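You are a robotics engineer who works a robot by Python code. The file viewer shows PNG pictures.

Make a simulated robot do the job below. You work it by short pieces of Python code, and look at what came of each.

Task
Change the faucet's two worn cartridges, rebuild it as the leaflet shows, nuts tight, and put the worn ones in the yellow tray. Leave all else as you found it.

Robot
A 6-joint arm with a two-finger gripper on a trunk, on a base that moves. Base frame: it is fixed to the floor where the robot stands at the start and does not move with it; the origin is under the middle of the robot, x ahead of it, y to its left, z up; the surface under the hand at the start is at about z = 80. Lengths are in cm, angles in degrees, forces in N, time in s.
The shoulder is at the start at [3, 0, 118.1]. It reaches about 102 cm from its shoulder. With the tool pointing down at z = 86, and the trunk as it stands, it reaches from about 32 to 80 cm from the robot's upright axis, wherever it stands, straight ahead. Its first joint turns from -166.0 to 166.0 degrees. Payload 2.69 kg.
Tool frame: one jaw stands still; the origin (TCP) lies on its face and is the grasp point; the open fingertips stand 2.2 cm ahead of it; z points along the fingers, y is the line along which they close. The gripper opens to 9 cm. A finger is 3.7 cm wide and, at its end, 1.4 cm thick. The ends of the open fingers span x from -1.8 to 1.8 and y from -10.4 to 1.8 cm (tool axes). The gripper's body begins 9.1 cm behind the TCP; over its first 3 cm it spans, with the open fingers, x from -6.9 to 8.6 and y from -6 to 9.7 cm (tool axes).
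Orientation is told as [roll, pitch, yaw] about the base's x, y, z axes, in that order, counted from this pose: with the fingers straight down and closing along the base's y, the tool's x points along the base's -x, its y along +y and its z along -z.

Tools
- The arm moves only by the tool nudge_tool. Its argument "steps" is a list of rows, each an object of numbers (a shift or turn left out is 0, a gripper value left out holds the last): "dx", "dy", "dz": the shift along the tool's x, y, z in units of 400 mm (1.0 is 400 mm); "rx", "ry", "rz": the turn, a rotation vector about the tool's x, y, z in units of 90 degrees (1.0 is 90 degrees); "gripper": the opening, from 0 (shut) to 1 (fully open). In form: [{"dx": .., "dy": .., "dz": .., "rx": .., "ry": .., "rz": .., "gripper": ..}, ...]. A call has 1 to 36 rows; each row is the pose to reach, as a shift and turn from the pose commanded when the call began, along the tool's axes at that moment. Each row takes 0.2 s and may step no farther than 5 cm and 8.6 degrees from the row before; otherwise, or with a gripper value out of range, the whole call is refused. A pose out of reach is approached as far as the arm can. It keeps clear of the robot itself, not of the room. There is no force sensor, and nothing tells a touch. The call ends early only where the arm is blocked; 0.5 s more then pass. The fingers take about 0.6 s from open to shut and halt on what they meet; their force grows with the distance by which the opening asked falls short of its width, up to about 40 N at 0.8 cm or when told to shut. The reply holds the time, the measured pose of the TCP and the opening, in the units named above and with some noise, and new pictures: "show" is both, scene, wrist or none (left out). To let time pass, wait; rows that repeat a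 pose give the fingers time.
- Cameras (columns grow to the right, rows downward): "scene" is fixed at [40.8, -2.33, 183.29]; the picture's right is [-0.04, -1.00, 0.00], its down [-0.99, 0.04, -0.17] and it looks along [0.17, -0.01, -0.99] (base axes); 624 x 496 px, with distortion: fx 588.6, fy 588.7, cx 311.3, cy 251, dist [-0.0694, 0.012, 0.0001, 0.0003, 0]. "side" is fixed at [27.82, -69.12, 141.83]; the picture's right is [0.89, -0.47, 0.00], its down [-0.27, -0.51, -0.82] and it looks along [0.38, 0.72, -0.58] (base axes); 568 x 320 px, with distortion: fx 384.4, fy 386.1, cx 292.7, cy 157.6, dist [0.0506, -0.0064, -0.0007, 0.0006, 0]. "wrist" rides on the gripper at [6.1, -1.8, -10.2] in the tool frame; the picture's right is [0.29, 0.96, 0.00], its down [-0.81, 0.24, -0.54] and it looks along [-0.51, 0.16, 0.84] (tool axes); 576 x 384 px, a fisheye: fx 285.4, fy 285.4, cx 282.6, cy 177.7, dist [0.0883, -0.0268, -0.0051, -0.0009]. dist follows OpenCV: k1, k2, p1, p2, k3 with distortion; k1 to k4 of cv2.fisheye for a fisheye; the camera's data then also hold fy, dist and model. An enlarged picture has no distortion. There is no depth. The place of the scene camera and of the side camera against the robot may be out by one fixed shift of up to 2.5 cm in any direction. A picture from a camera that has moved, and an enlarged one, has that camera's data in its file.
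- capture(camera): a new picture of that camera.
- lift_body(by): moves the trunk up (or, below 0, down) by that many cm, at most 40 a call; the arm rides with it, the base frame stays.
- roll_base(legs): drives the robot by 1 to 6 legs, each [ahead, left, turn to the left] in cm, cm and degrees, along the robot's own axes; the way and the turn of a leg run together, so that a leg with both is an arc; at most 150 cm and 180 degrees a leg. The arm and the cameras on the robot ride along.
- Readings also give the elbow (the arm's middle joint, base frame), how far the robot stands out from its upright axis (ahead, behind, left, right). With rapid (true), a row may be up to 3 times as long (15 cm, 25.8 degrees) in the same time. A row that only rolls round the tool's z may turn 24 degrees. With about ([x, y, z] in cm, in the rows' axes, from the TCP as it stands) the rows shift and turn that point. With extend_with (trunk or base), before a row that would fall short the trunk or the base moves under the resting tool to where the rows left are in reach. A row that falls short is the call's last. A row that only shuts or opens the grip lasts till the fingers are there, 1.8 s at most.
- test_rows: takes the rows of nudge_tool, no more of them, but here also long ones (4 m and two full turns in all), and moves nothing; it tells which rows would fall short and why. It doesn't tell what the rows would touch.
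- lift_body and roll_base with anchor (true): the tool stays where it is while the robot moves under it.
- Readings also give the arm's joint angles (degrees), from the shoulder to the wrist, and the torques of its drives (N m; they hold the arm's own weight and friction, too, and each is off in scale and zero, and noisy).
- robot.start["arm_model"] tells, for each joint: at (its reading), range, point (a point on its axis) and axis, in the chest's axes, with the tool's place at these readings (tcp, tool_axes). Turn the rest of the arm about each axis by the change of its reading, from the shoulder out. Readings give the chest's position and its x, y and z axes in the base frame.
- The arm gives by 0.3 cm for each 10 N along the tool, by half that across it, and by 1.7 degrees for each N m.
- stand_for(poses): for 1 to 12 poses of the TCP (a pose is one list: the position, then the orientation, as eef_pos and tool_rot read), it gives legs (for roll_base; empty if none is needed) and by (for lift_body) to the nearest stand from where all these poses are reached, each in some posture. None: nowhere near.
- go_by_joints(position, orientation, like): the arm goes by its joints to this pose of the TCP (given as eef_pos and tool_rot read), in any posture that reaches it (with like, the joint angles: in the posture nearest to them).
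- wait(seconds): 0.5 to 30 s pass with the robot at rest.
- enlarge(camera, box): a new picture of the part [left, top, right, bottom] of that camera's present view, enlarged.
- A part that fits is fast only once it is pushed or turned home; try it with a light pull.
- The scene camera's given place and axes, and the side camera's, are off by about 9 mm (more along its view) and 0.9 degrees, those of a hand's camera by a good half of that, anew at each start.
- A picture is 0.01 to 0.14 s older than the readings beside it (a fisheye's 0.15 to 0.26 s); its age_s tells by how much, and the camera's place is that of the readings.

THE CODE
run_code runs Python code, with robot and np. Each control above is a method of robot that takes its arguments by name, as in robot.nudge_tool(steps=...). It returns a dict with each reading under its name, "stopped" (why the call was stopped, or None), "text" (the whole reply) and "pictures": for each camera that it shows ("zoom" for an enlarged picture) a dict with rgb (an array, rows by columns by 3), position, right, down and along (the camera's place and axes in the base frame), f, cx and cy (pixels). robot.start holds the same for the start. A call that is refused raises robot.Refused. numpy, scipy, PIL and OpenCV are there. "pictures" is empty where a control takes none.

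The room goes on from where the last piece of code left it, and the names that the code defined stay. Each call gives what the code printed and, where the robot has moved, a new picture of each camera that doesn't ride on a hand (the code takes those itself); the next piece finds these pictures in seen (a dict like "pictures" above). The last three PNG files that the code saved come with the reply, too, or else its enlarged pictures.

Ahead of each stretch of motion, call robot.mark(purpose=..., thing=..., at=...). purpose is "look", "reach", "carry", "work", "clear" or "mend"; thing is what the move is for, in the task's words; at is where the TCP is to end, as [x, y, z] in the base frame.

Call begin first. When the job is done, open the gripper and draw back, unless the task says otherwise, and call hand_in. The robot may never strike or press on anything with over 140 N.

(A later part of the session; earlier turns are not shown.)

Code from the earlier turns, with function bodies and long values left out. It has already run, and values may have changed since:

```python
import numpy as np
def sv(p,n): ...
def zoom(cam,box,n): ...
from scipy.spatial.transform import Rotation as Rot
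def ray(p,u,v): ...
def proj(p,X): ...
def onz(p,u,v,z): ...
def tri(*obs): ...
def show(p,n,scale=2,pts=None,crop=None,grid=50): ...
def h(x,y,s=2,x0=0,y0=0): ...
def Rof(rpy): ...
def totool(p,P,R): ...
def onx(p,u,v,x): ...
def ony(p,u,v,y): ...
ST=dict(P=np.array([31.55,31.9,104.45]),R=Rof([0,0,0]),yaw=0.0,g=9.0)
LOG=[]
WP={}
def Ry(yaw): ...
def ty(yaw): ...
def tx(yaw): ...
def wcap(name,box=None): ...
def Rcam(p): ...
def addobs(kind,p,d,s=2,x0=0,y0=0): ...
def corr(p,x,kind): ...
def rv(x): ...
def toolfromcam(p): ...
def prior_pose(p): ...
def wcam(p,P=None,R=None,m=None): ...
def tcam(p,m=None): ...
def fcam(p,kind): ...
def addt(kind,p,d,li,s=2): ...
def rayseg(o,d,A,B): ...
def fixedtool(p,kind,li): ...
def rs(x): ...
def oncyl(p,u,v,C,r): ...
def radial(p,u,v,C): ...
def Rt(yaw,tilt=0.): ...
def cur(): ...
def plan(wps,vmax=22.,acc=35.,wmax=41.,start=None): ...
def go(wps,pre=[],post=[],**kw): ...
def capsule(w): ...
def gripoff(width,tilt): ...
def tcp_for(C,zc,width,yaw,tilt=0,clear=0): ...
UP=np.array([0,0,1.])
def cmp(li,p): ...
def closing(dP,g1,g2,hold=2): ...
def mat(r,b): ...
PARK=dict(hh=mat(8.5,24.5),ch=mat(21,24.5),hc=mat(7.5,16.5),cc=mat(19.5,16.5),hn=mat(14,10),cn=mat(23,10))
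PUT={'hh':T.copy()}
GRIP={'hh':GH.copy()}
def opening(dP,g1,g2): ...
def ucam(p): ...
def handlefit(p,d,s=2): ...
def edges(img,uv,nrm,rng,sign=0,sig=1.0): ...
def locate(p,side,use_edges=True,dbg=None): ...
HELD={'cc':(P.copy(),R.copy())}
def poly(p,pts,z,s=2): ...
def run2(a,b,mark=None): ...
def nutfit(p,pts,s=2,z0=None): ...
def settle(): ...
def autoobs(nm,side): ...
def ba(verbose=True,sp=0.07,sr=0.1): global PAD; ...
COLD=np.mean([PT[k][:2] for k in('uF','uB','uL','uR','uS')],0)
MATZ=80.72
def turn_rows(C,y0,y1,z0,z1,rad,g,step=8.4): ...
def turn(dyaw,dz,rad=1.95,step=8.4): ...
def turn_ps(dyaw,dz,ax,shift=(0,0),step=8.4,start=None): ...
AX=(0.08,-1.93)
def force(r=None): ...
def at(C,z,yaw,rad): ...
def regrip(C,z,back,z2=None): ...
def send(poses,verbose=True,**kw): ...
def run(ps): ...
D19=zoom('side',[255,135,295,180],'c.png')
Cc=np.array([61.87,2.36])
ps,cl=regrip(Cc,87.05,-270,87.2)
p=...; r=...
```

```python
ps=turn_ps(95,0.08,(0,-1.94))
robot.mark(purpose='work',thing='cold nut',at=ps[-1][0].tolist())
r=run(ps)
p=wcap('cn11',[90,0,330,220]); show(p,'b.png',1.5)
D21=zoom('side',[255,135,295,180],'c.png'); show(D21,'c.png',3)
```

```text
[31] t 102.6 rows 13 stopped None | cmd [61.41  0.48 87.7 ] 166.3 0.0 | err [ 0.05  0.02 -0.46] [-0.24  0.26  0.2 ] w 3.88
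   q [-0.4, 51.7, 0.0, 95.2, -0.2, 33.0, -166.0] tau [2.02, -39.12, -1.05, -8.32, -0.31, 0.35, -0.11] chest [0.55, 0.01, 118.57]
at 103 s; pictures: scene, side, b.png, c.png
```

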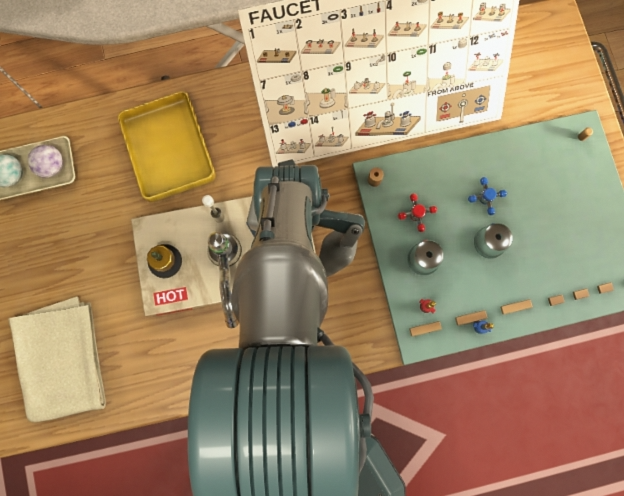

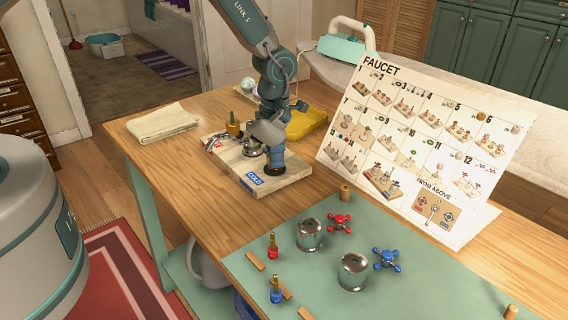

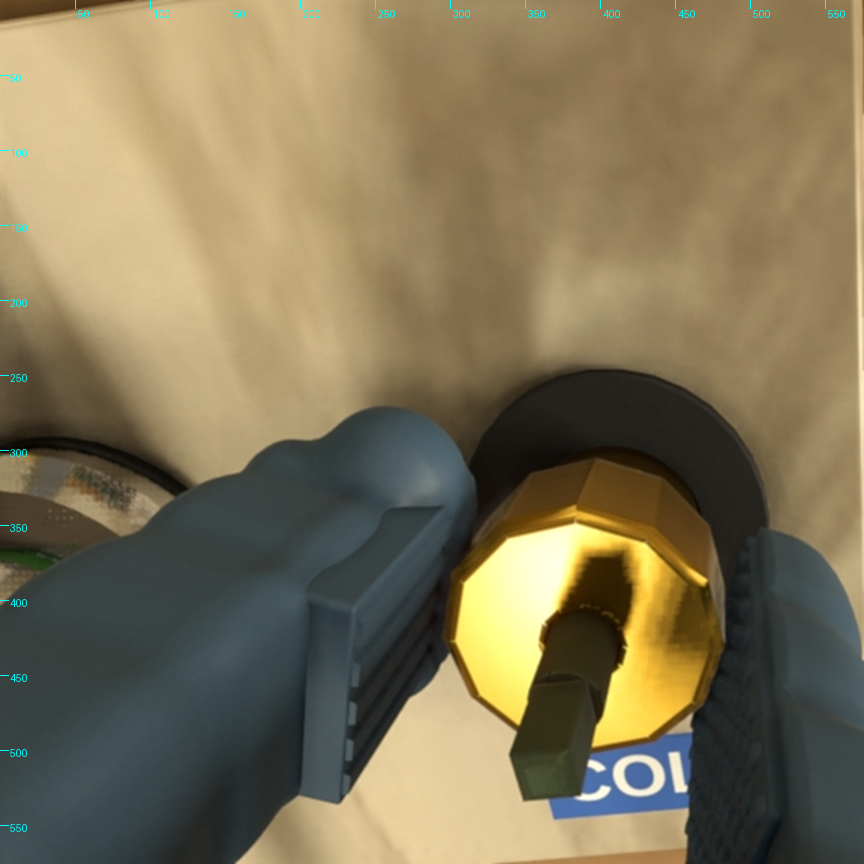

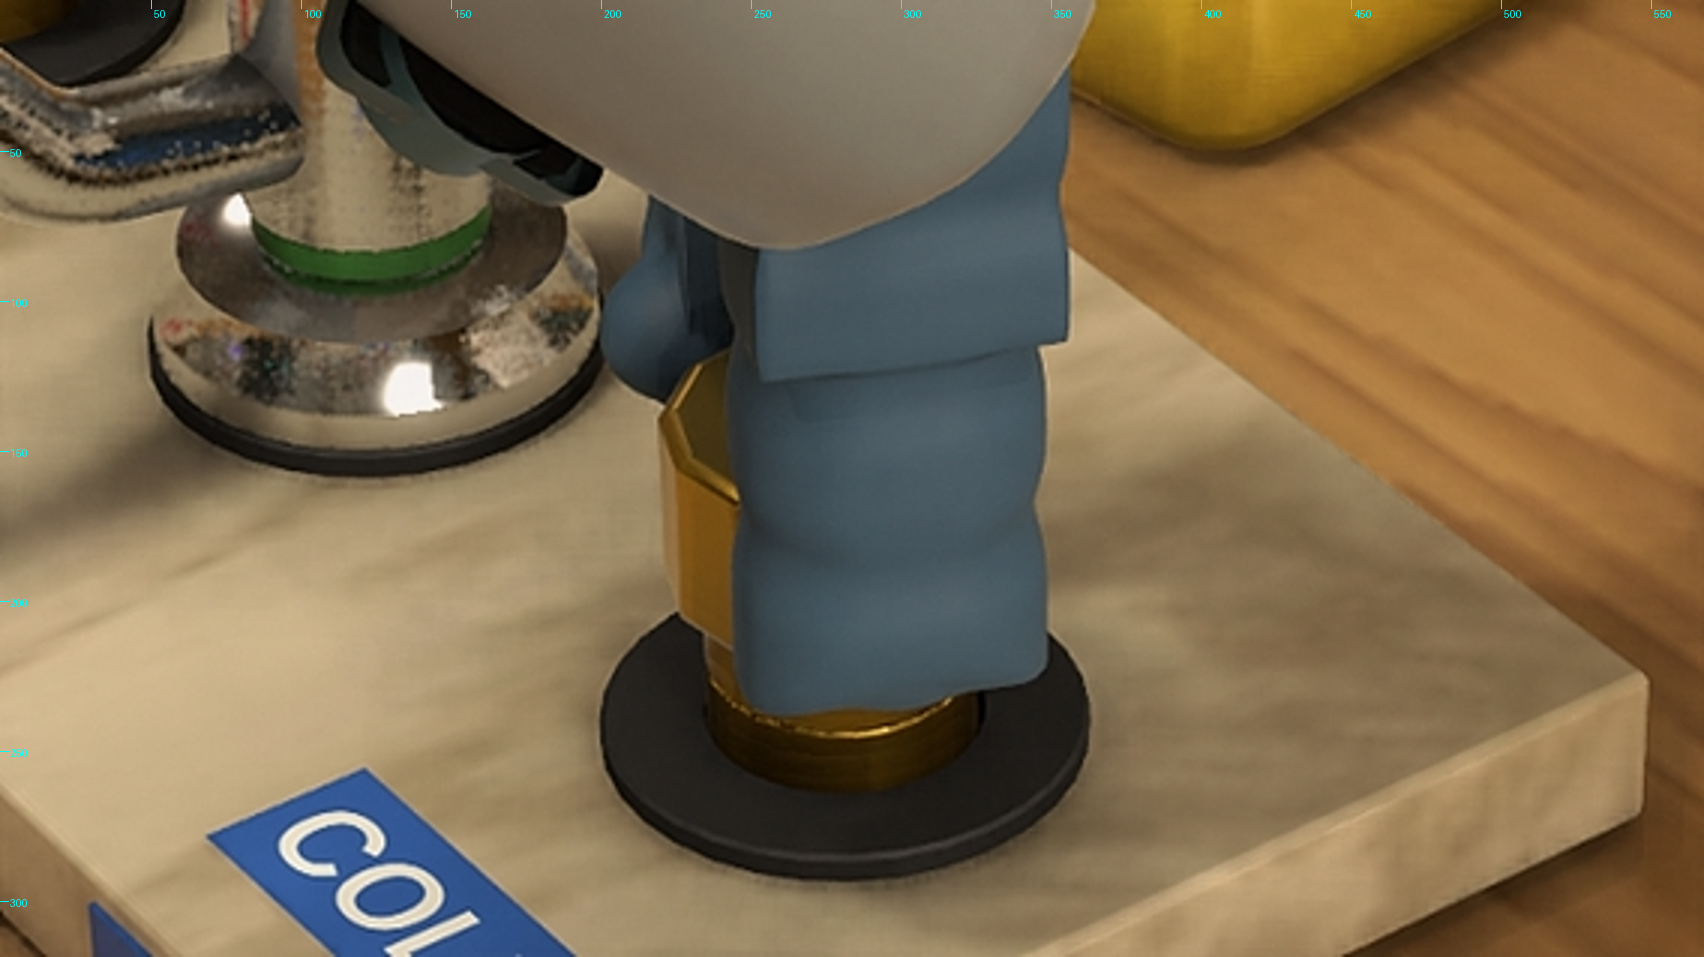

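```python
def turn_ps(dyaw,dz,ax,shift=(0,0),step=8.55,start=None,zfirst=0):
    P,yw,tl,g=start or cur();a=np.r_[ax,0];C=P+Ry(yw)@a
    n=int(np.ceil(abs(dyaw)/step))+1
    if n==37: n=36
    e=.5 if abs(dyaw)/(n-1)<=step else (abs(dyaw)/step-(n-2))/2
    w=np.ones(n);w[0]=w[-1]=e; s=np.cumsum(w)/w.sum()
    return [(C+np.r_[np.array(shift)*min(1,4*u),dz*u+zfirst*min(1,4*u)]-Ry(yw+dyaw*u)@a,yw+dyaw*u,0.,g) for u in s]
Cc=np.array([61.87,2.33])
robot.mark(purpose='work',thing='cold nut',at=at(Cc,87.7,166.3,1.94).tolist())
ps,cl=regrip(Cc,87.28,-300,87.25)
r=run(ps[:4]); r=run(ps[4:])
r=run(cl)
if 3.8<r['width']<3.95:
    r=run(turn_ps(300,0.125,(0,-1.94),zfirst=0.3))
    p=wcap('cn12',[90,0,330,220]); show(p,'b.png',1.5)
    D22=zoom('side',[255,135,295,180],'c.png'); show(D22,'c.png',3)
```

```text
[32] t 104.2 rows 4 stopped None | cmd [61.3  -0.02 87.28] 166.3 0 | err [ 0.15 -0.02 -0.16] [-0.1   0.44 -0.2 ] w 5.0
   q [0.0, 51.9, 0.0, 95.0, -0.1, 33.1, -166.1] tau [0.63, -30.86, -1.1, -6.75, -0.08, 0.02, 0.06] chest [0.42, -0.02, 118.6]
[33] t 111.8 rows 36 stopped None | cmd [63.62  0.66 87.25] -133.7 0.0 | err [ 0.   -0.01 -0.05] [ 0.21 -0.07 -0.1 ] w 5.0
   q [-0.5, 53.9, 0.0, 90.3, 0.4, 35.6, 134.0] tau [0.53, -31.35, -0.93, -7.18, 0.0, -0.04, 0.03] chest [0.43, -0.02, 118.6]
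[34] t 113.3 rows 5 stopped None | cmd [63.27  0.99 87.25] -133.7 0 | err [-0.06 -0.15 -0.06] [ 0.21  0.08 -0.1 ] w 3.87
   q [-0.8, 53.7, 0.0, 91.0, 0.3, 35.2, 134.3] tau [0.98, -32.77, -0.97, -8.61, -0.01, -0.58, 0.01] chest [0.39, -0.01, 118.6]
[35] t 120.9 rows 36 stopped None | cmd [61.41  0.45 87.67] 166.3 0.0 | err [-0.08  0.01 -0.33] [0.12 0.07 0.3 ] w 3.87
   q [-0.3, 51.6, 0.0, 95.5, 0.2, 32.7, -166.4] tau [2.31, -37.65, -0.94, -9.63, -0.39, -0.46, -0.03] chest [0.45, -0.01, 118.54]
at 121 s; pictures: scene, side, b.png, c.png
```

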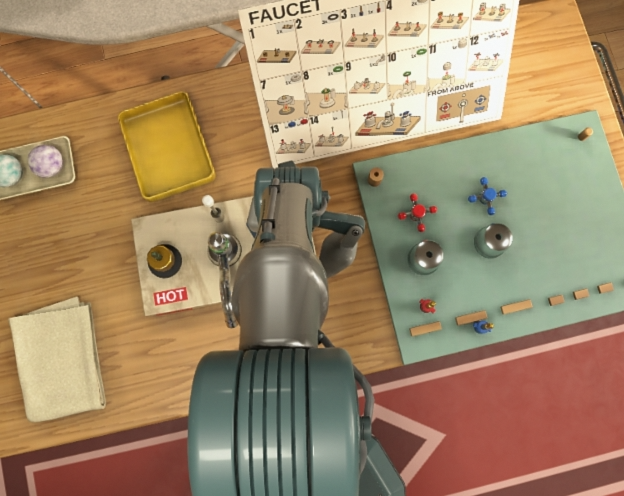

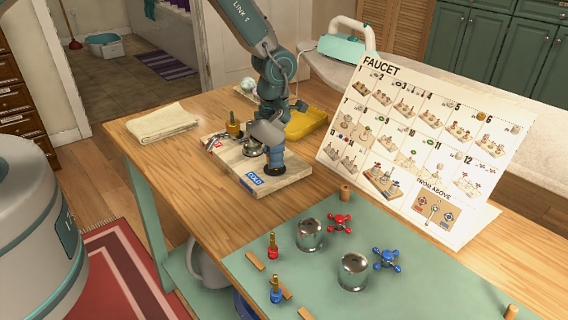

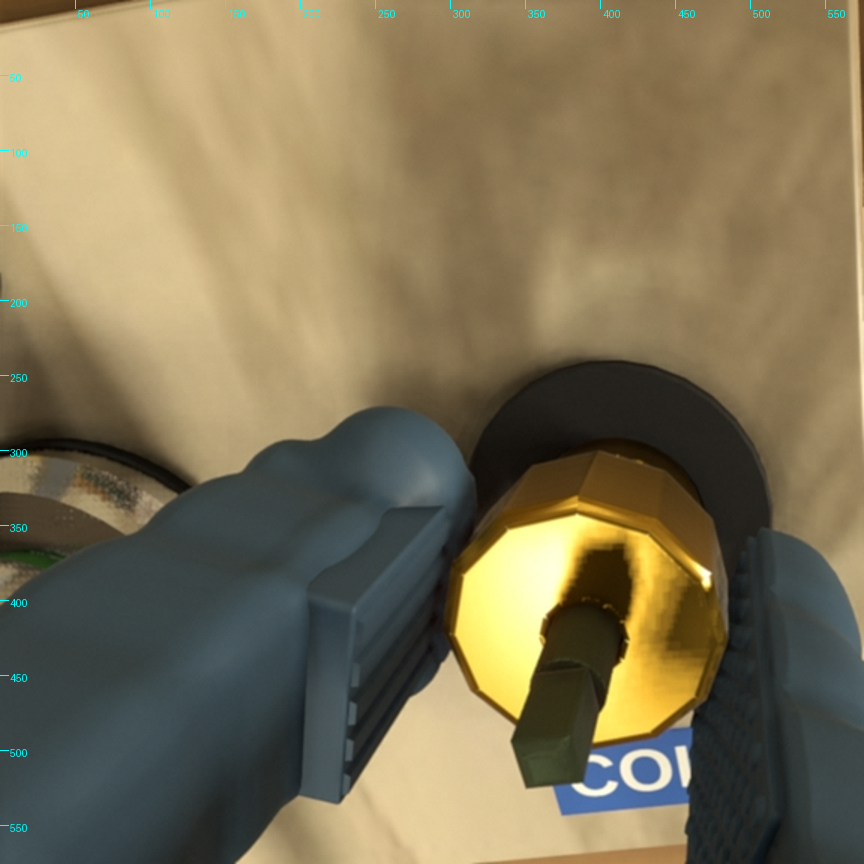

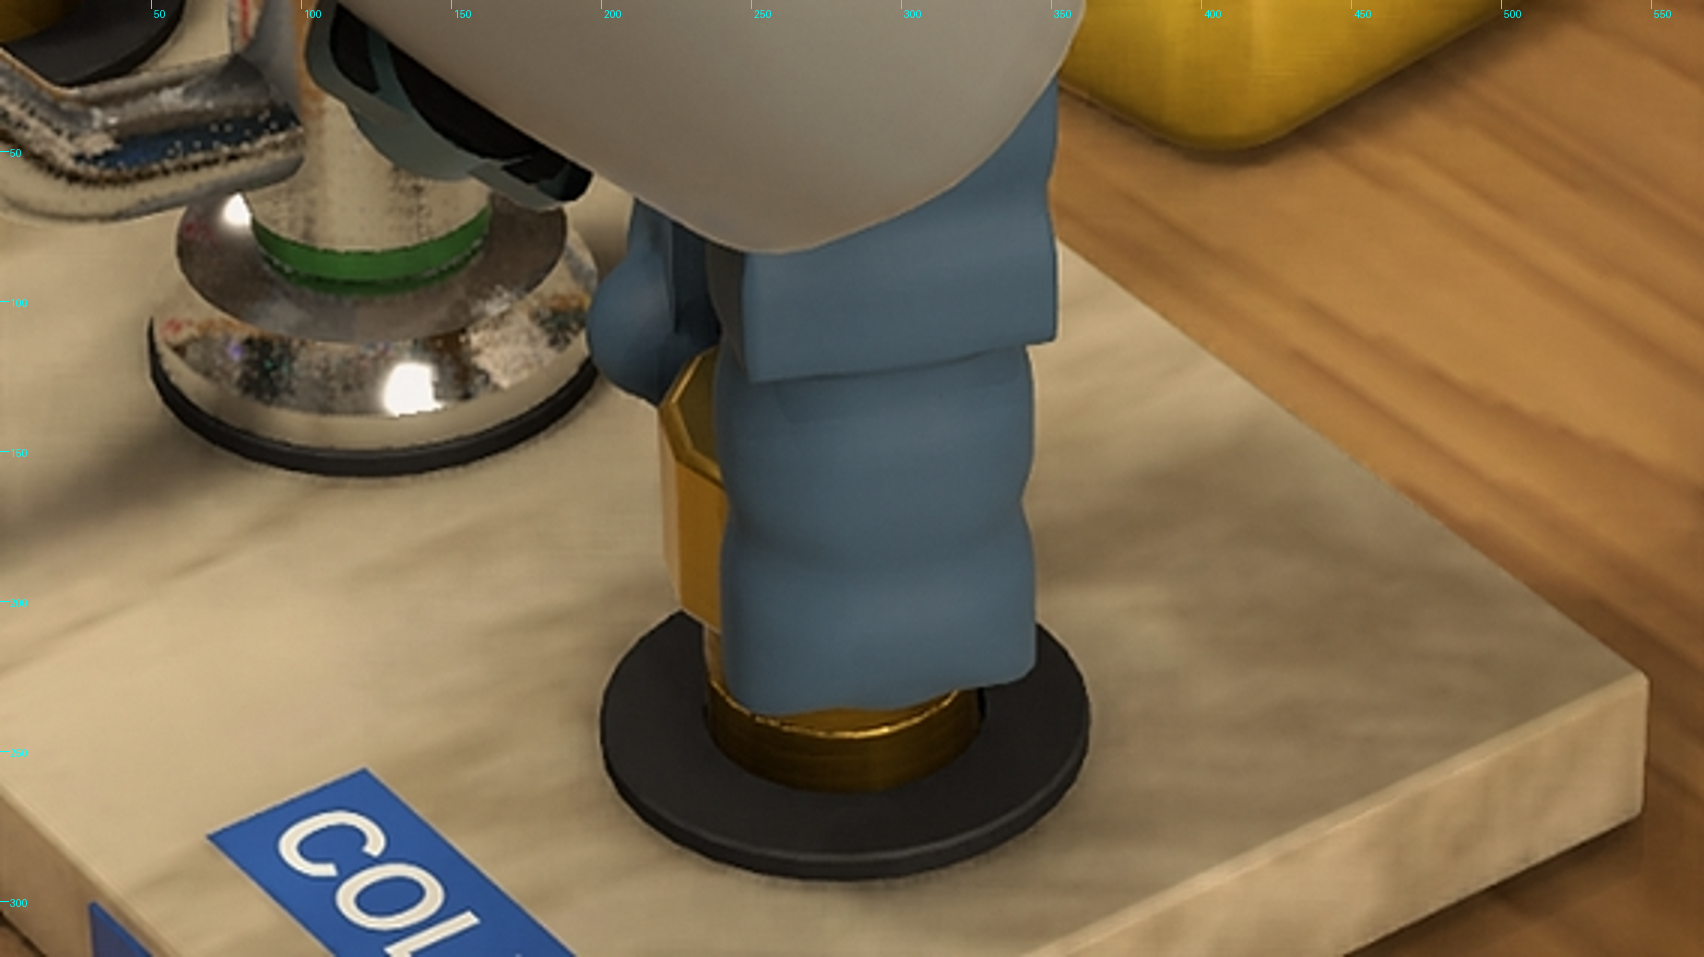

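```python
Cc=np.array([61.86,2.31])
robot.mark(purpose='work',thing='cold nut',at=at(Cc,87.9,166.3,1.94).tolist())
ps,cl=regrip(Cc,87.42,-300,87.42)
r=run(ps[:4]); r=run(ps[4:])
r=run(cl)
D23a=zoom('side',[255,135,295,180],'a.png'); show(D23a,'a.png',3)
if 3.8<r['width']<3.95:
    r=run(turn_ps(170,0.09,(0,-1.94),zfirst=0.3))
    p=wcap('cn13',[90,0,330,220]); show(p,'b.png',1.5)
    D23=zoom('side',[255,135,295,180],'c.png'); show(D23,'c.png',3)
```

```text
[36] t 122.9 rows 4 stopped None | cmd [61.29 -0.04 87.42] 166.3 0 | err [ 0.02 -0.07 -0.12] [ 0.12  0.07 -0.  ] w 5.03
   q [0.1, 51.5, 0.0, 95.6, 0.2, 32.7, -166.6] tau [0.65, -30.2, -1.06, -6.58, 0.03, -0.05, 0.04] chest [0.41, -0.05, 118.61]
[37] t 130.6 rows 36 stopped None | cmd [63.61  0.64 87.42] -133.7 0.0 | err [ 0.05 -0.17  0.11] [ 0.14  0.   -0.1 ] w 5.03
   q [-0.4, 53.6, 0.0, 90.4, 0.2, 35.9, 134.0] tau [0.39, -31.15, -0.95, -7.54, -0.04, -0.04, -0.02] chest [0.43, -0.05, 118.61]
[38] t 132.6 rows 5 stopped None | cmd [63.26  0.97 87.42] -133.7 0 | err [-0.06 -0.01  0.13] [ 0.   0.  -0.1] w 3.9
   q [-0.9, 53.4, 0.0, 91.1, 0.0, 35.4, 134.5] tau [0.69, -32.0, -0.88, -7.3, 0.08, -0.22, -0.02] chest [0.43, -0.05, 118.61]
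[39] t 137.3 rows 21 stopped None | cmd [60.71  3.87 87.81] 36.3 0.0 | err [ 0.05  0.01 -0.2 ] [0.  0.  0.3] w 3.9
   q [-3.8, 50.9, 0.0, 96.7, 0.1, 32.1, -32.9] tau [1.79, -37.28, -1.22, -8.66, -0.19, 0.06, -0.1] chest [0.48, 0.07, 118.43]
at 137 s; pictures: scene, side, a.png, b.png, c.png
```

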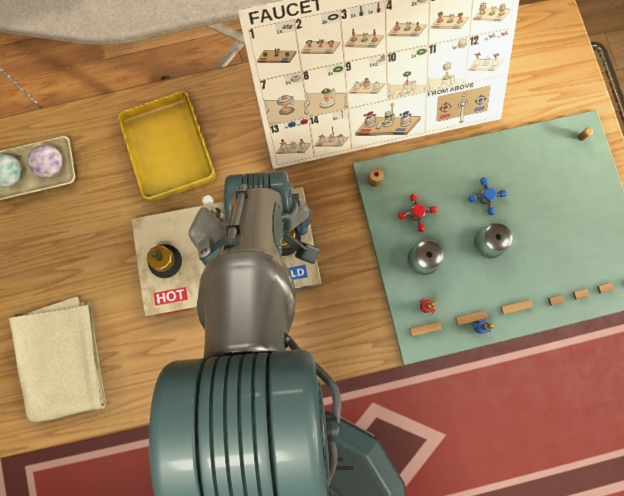

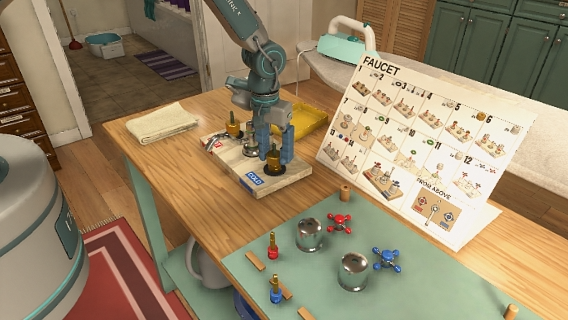

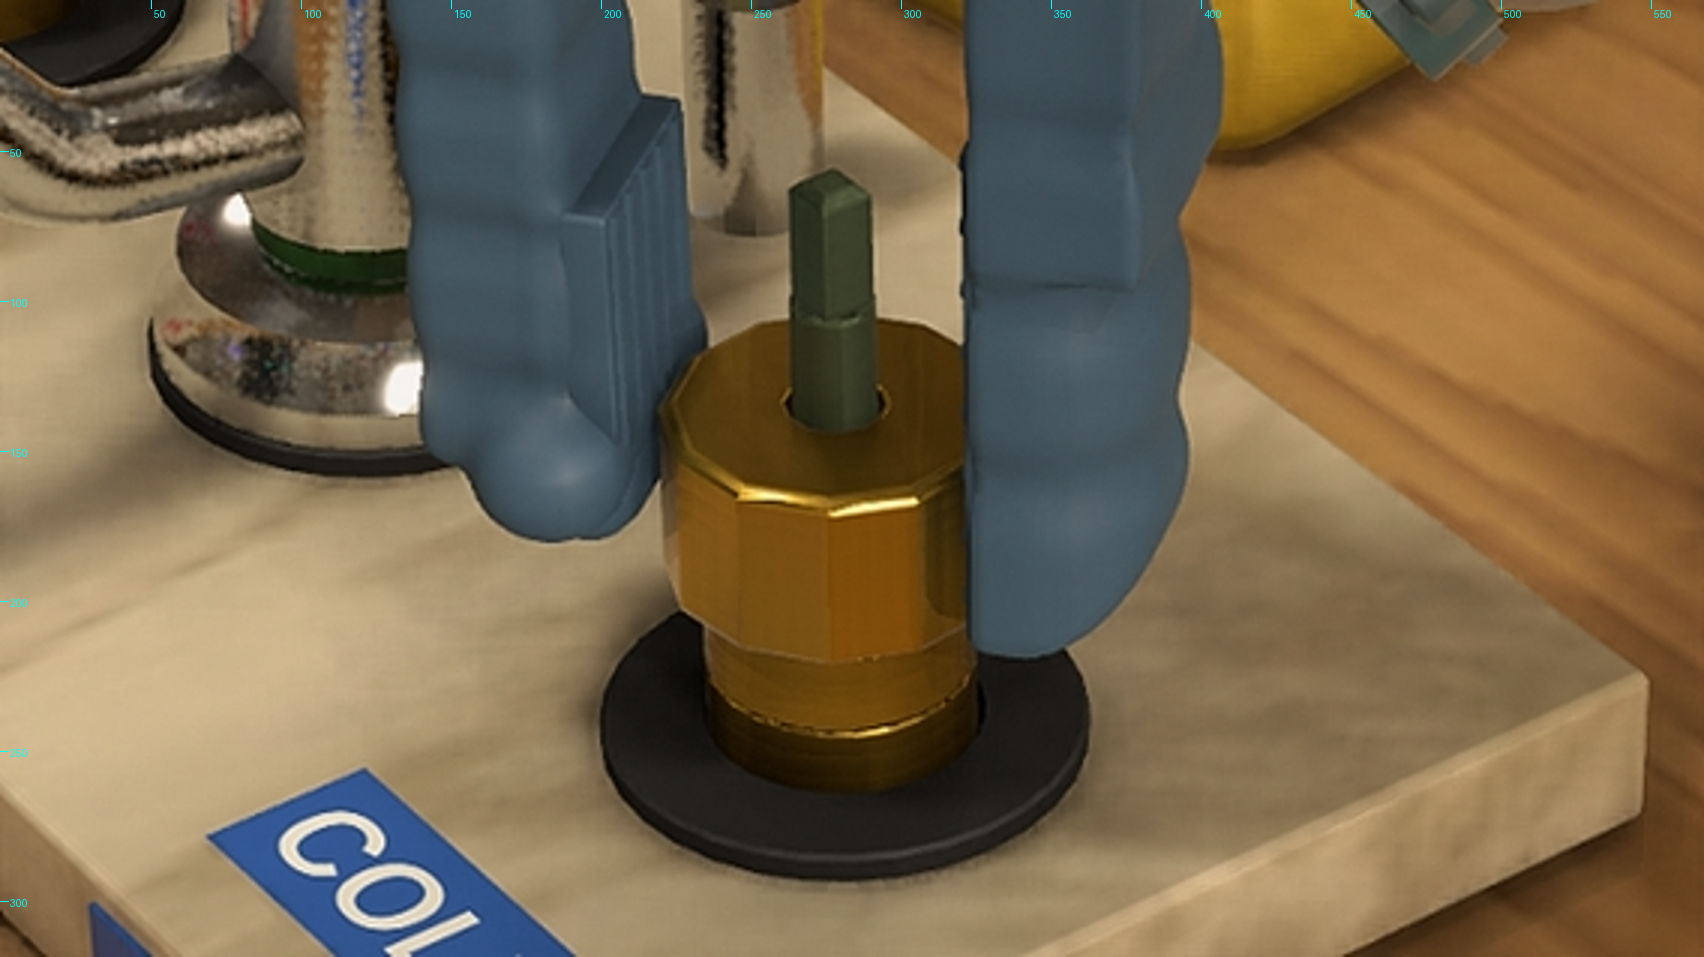

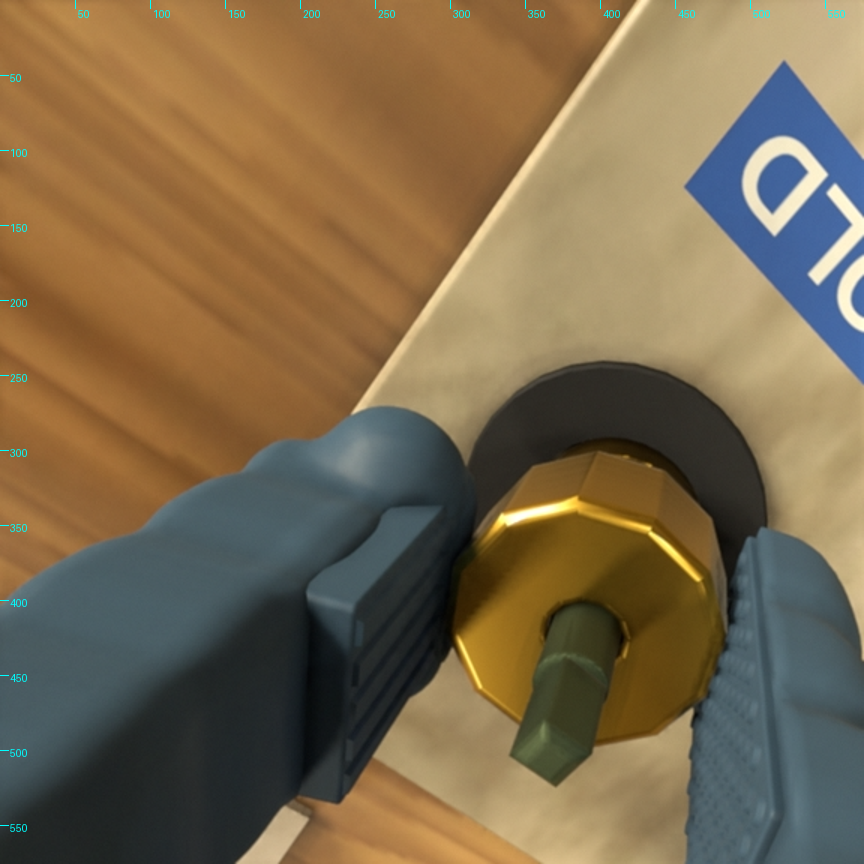

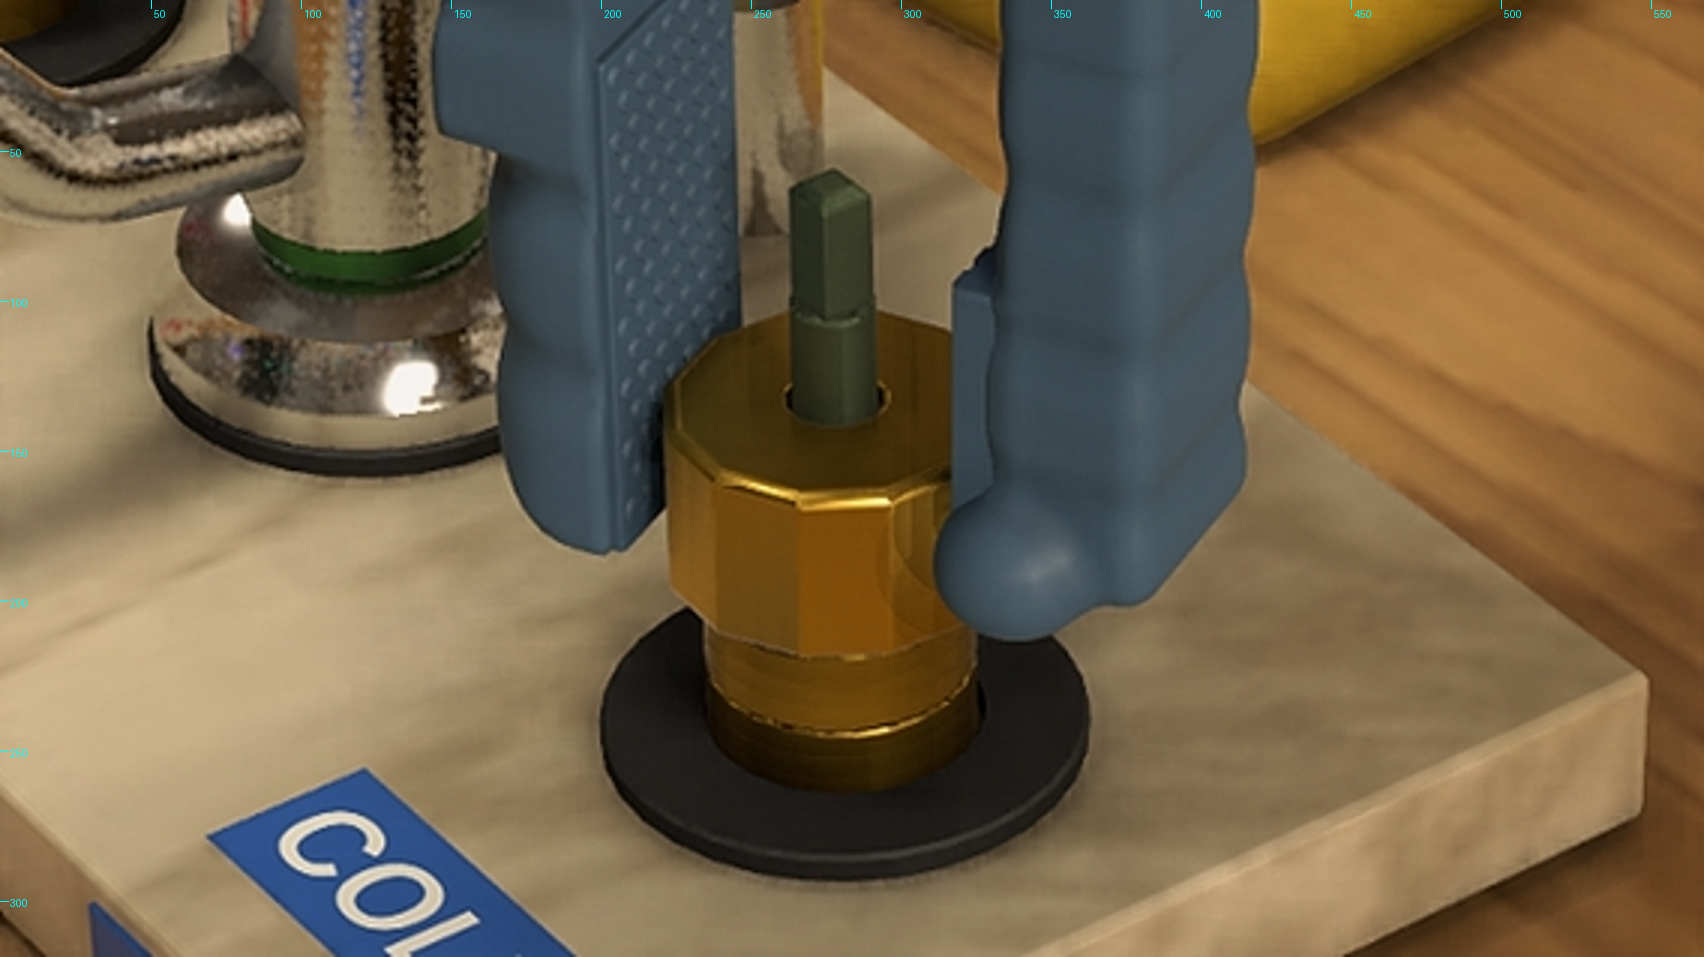

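```python
ps=turn_ps(132,0.06,(0,-1.94))
robot.mark(purpose='work',thing='cold nut',at=ps[-1][0].tolist())
r=run(ps)
p=wcap('cn14',[90,0,330,220]); show(p,'b.png',1.5)
D24=zoom('side',[255,135,295,180],'c.png'); show(D24,'c.png',3)
```

```text
[40] t 141.1 rows 17 stopped None | cmd [61.47  0.41 87.87] 168.3 0.0 | err [ 0.05 -0.13 -0.31] [0.02 0.1  0.2 ] w 3.9
   q [-0.4, 51.4, 0.0, 95.3, 0.1, 33.2, -168.1] tau [0.57, -37.25, -1.03, -9.47, -0.24, 0.16, 0.09] chest [0.56, -0.06, 118.51]
at 141 s; pictures: scene, side, b.png, c.png
```

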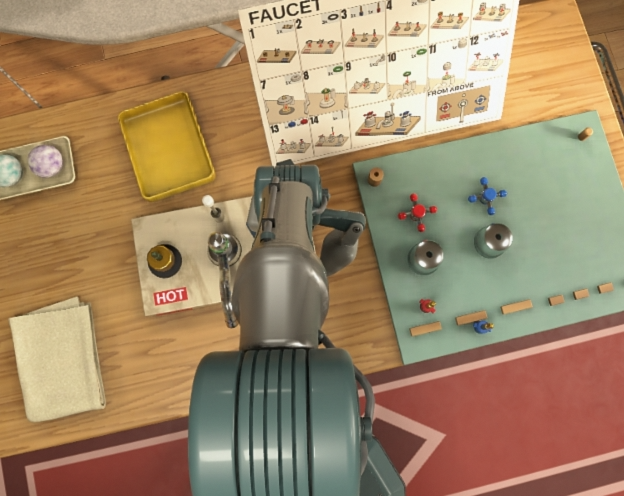

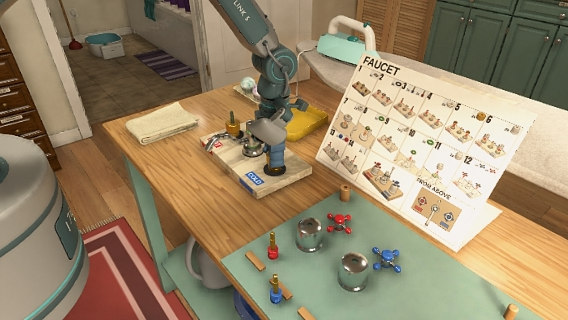

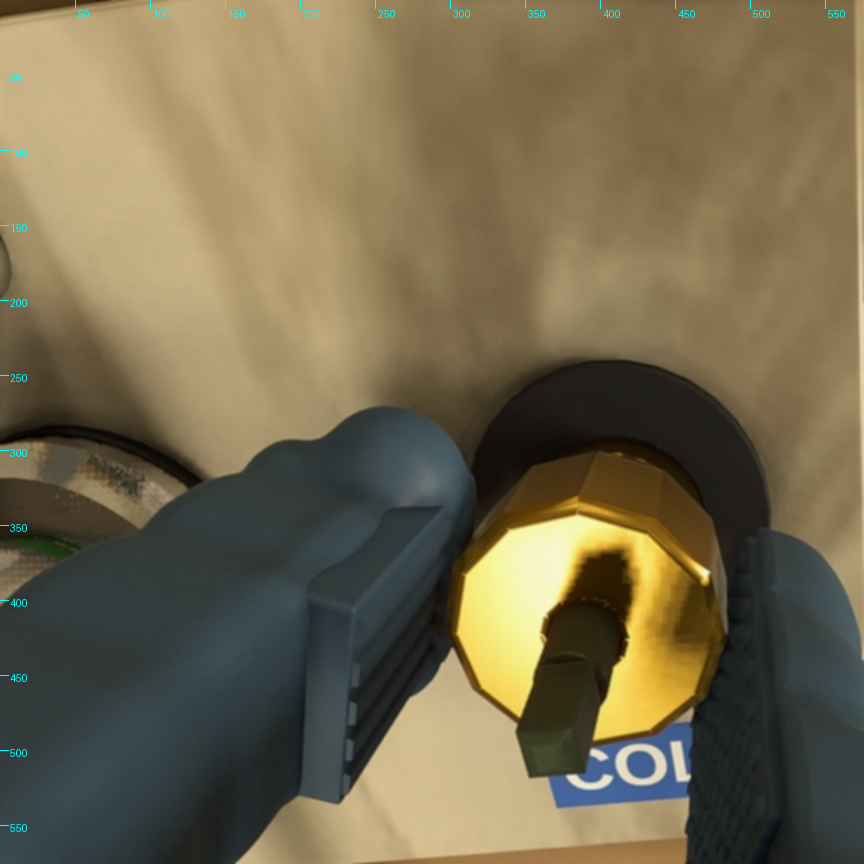

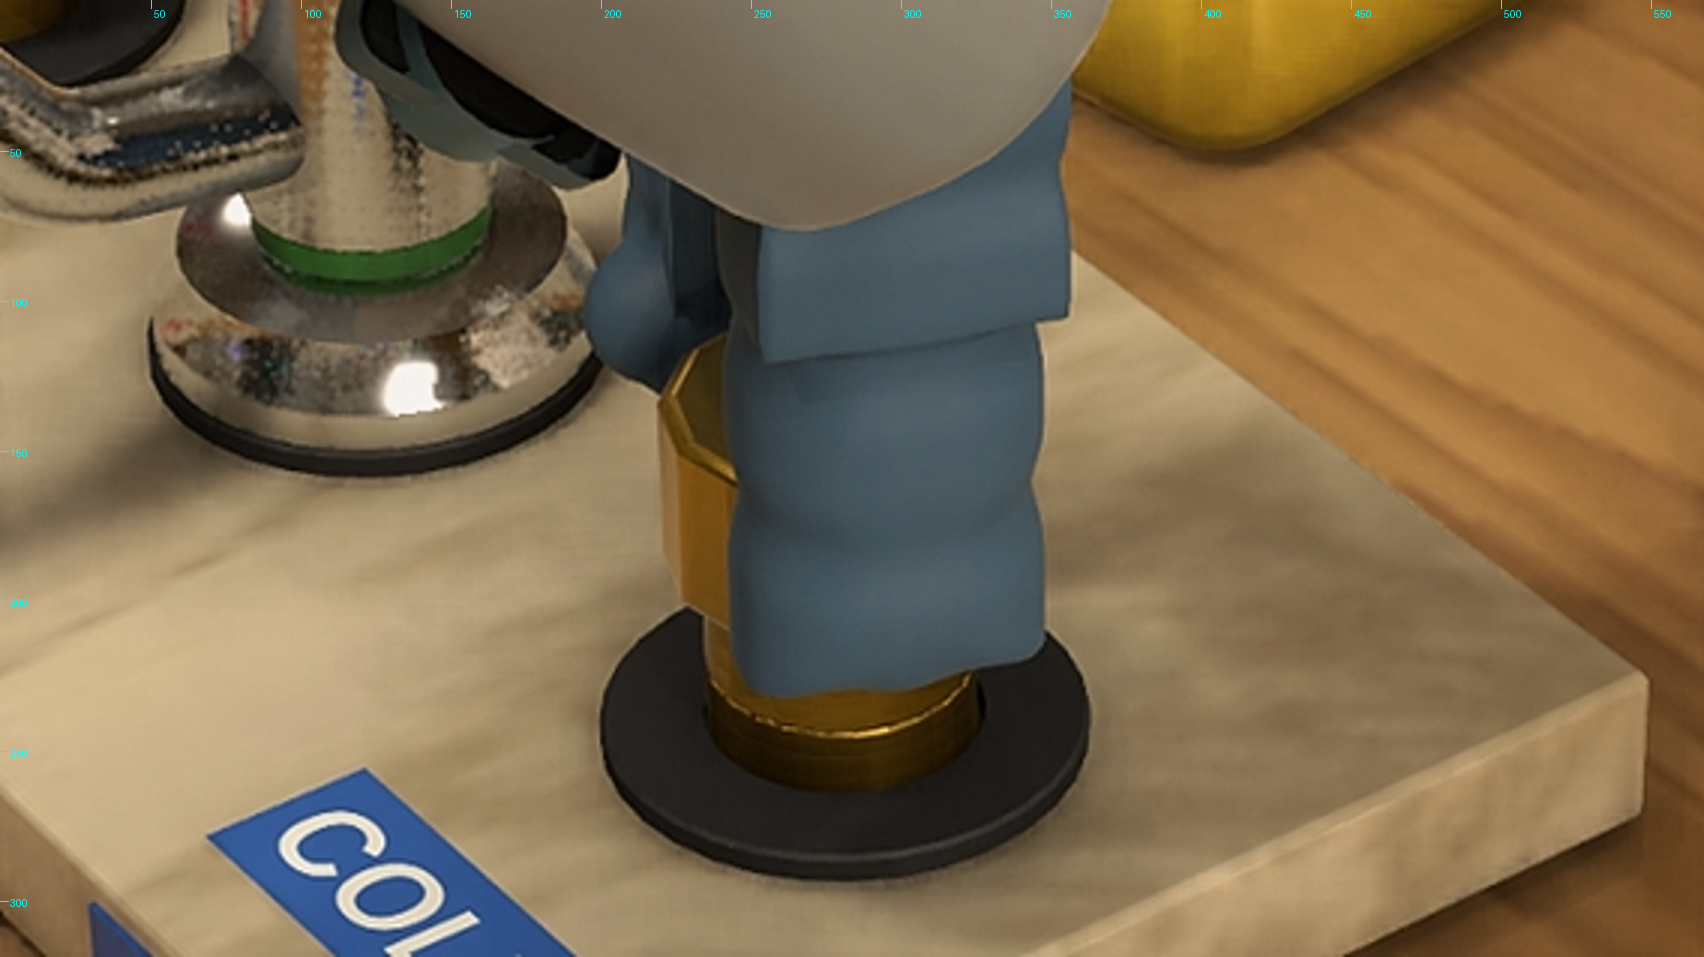

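```python
robot.mark(purpose='work',thing='cold nut',at=at(Cc,87.9,8.3,1.94).tolist())
ps,cl=regrip(Cc,87.55,-300,87.52)
r=run(ps[:4]); r=run(ps[4:])
r=run(cl)
if 3.8<r['width']<3.95:
    r=run(turn_ps(140,0.06,(0,-1.94),zfirst=0.35))
    p=wcap('cn15',[90,0,330,220]); show(p,'b.png',1.5); locate(p,'cold')
    D25=zoom('side',[255,135,295,180],'c.png'); show(D25,'c.png',3)
```

```text
[41] t 142.5 rows 4 stopped None | cmd [61.37 -0.06 87.55] 168.3 0 | err [-0.02  0.04 -0.12] [0.14 0.18 0.1 ] w 4.99
   q [0.2, 51.6, 0.0, 95.2, 0.2, 33.2, -168.8] tau [0.41, -30.77, -1.01, -6.41, 0.08, -0.17, -0.03] chest [0.46, 0.04, 118.62]
[42] t 150.3 rows 36 stopped None | cmd [63.67  0.7  87.52] -131.7 0.0 | err [ 0.24 -0.19  0.05] [-0.07  0.07 -0.3 ] w 4.99
   q [-0.6, 53.7, 0.0, 90.0, -0.1, 36.2, 132.6] tau [0.72, -31.31, -0.82, -7.22, -0.16, -0.1, -0.02] chest [0.47, 0.06, 118.62]
[43] t 151.9 rows 5 stopped None | cmd [63.31  1.02 87.52] -131.7 0 | err [ 0.03 -0.06 -0.05] [-0.08  0.21 -0.3 ] w 3.86
   q [-0.9, 53.4, 0.0, 90.9, -0.1, 35.7, 132.9] tau [1.13, -32.65, -1.15, -8.7, -0.09, -0.63, 0.0] chest [0.43, 0.06, 118.62]
[44] t 156.0 rows 18 stopped None | cmd [61.58  4.23 87.93] 8.3 0.0 | err [-0.04 -0.07 -0.18] [ 0.01 -0.1   0.1 ] w 3.86
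   q [-4.0, 51.5, 0.0, 94.8, -0.1, 33.4, -4.3] tau [1.28, -30.06, -1.03, -6.16, -0.15, -0.15, -0.04] chest [0.45, 0.08, 118.62]
locate[44] n=71 med=0.16 true-cmd [-0.02 -0.09 -0.18] [-0.02 -0.17 -0.77] axis in tool [-0.02 -1.86] z 87.75
at 156 s; pictures: scene, side, b.png, c.png
```

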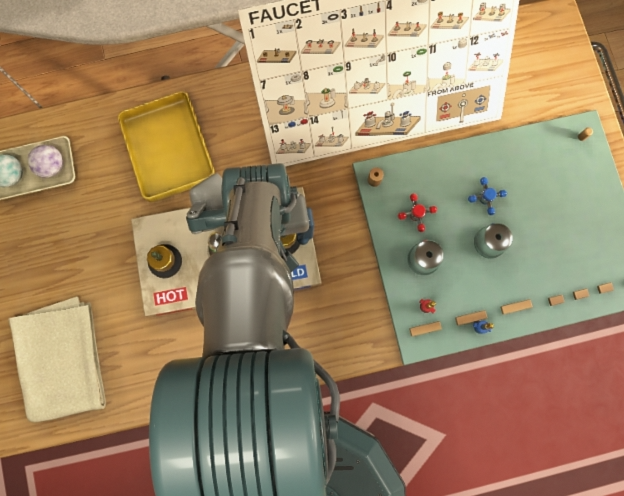

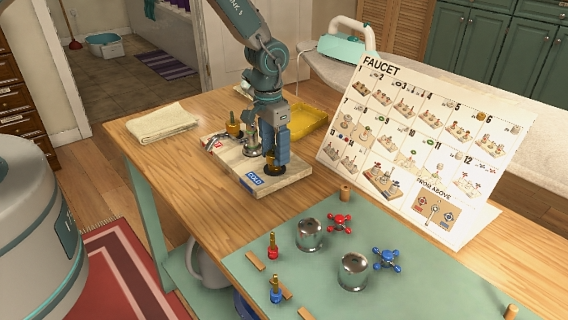

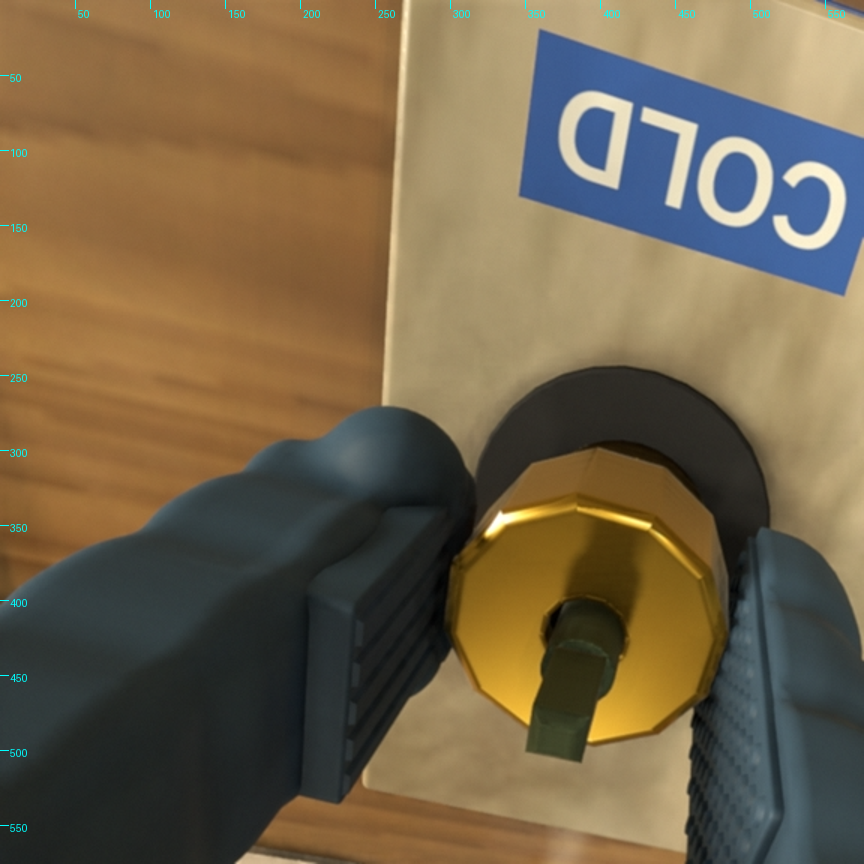

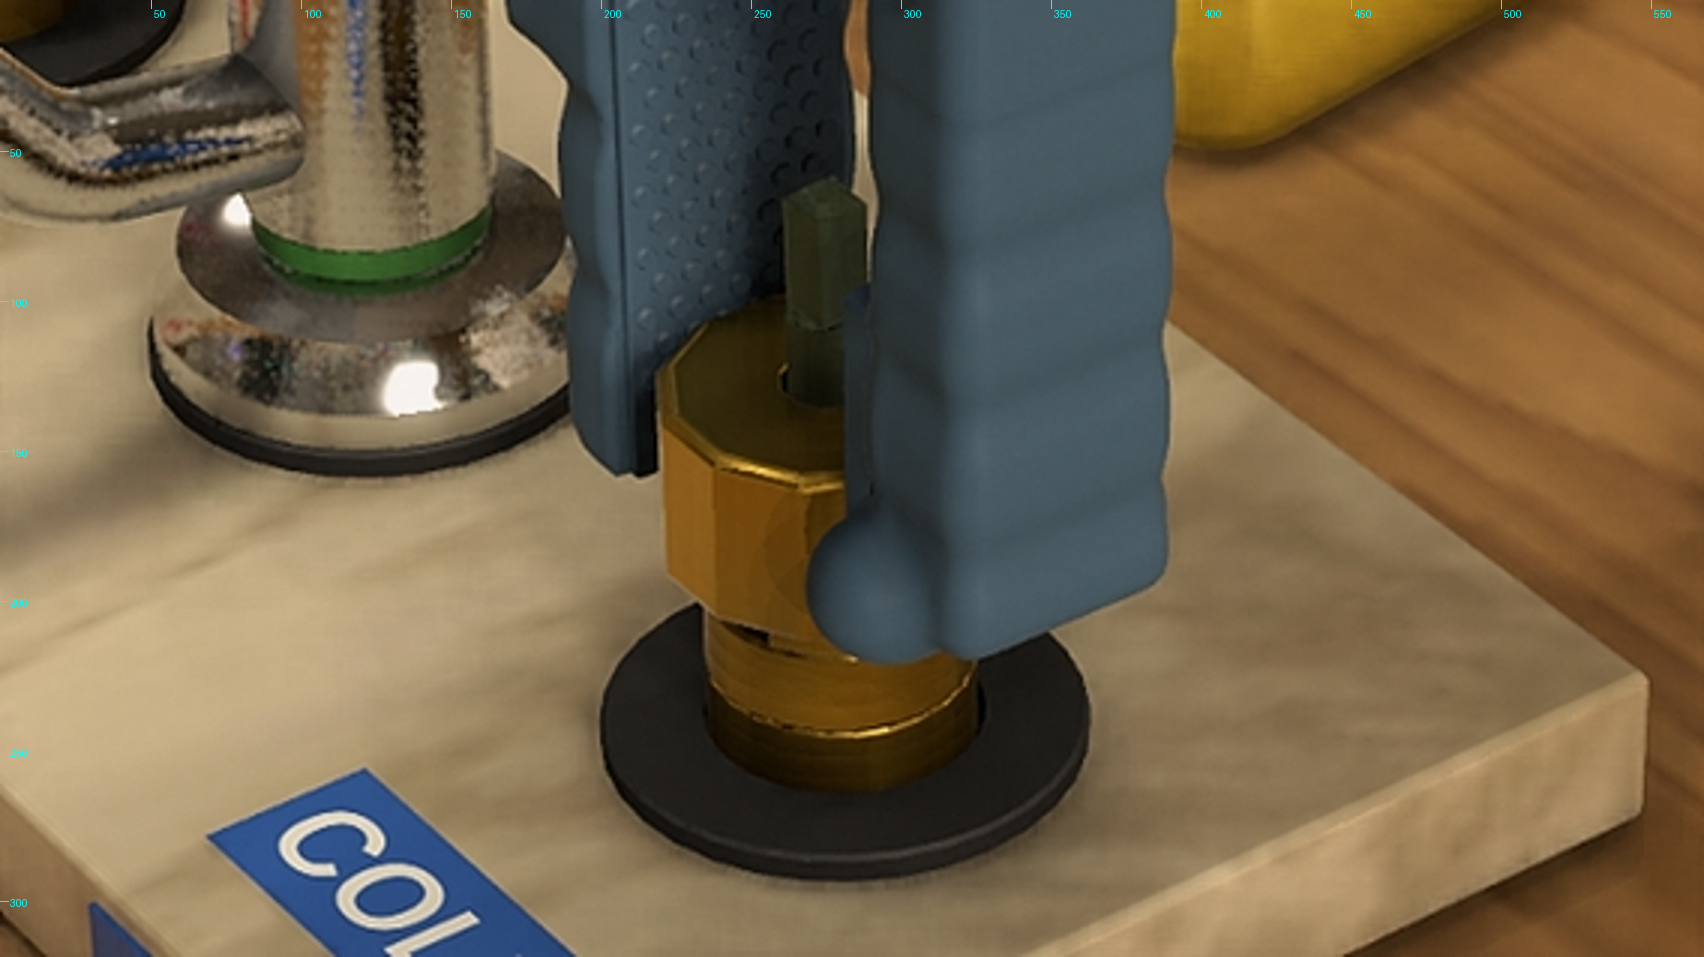

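```python
nf=nutfit(WP['cn15'],[(452,557),(446,622),(477,692),(592,746),(657,735),(708,695),(727,636),(712,572),(654,516),(578,494),(502,509)],s=1.5,z0=[0.1,-1.95,.3,0]);print(nf)
HELD['cn']=nf[0];GRIP['cn']=ST['P'].copy();YN=ST['yaw']
G=ST['P'].copy();T=np.r_[PARK['cn'],MATZ+nf[0][2]+2.06+0.02]+1.94*ty(YN);PUT['cn']=T.copy();print(T)
robot.mark(purpose='carry',thing='cold nut',at=T.tolist())
r=go([dict(p=G+3.5*UP,v=4),dict(p=G+5.3*UP,v=10),dict(p=np.r_[G[:2],96],r=2.5),dict(p=np.r_[T[:2],94],r=7),dict(p=T+1.2*UP),dict(p=T,v=3)])
p=wcap('cn16',[90,0,330,220]); show(p,'a.png',1.5)
D26=zoom('side',[255,135,295,180],'b.png'); show(D26,'b.png',3)
S10=zoom('scene',[255,207,315,267],'c.png'); show(S10,'c.png')
```

```text
(array([ 0.12, -1.94,  0.34, -0.02]), 1.49)
[ 54.58 -35.92  83.14]
[45] t 160.5 rows 22 stopped None | cmd [ 54.58 -35.92  83.14] 8.3 0.0 | err [ 0.12 -0.24  0.04] [ 0.08  0.11 -0.1 ] w 3.86
   q [35.0, 60.5, 0.0, 83.2, -0.1, 36.1, -43.2] tau [1.73, -32.67, -0.81, -7.29, 0.04, -0.21, -0.08] chest [0.47, -0.13, 118.51]
at 161 s; pictures: scene, side, a.png, b.png, c.png
```

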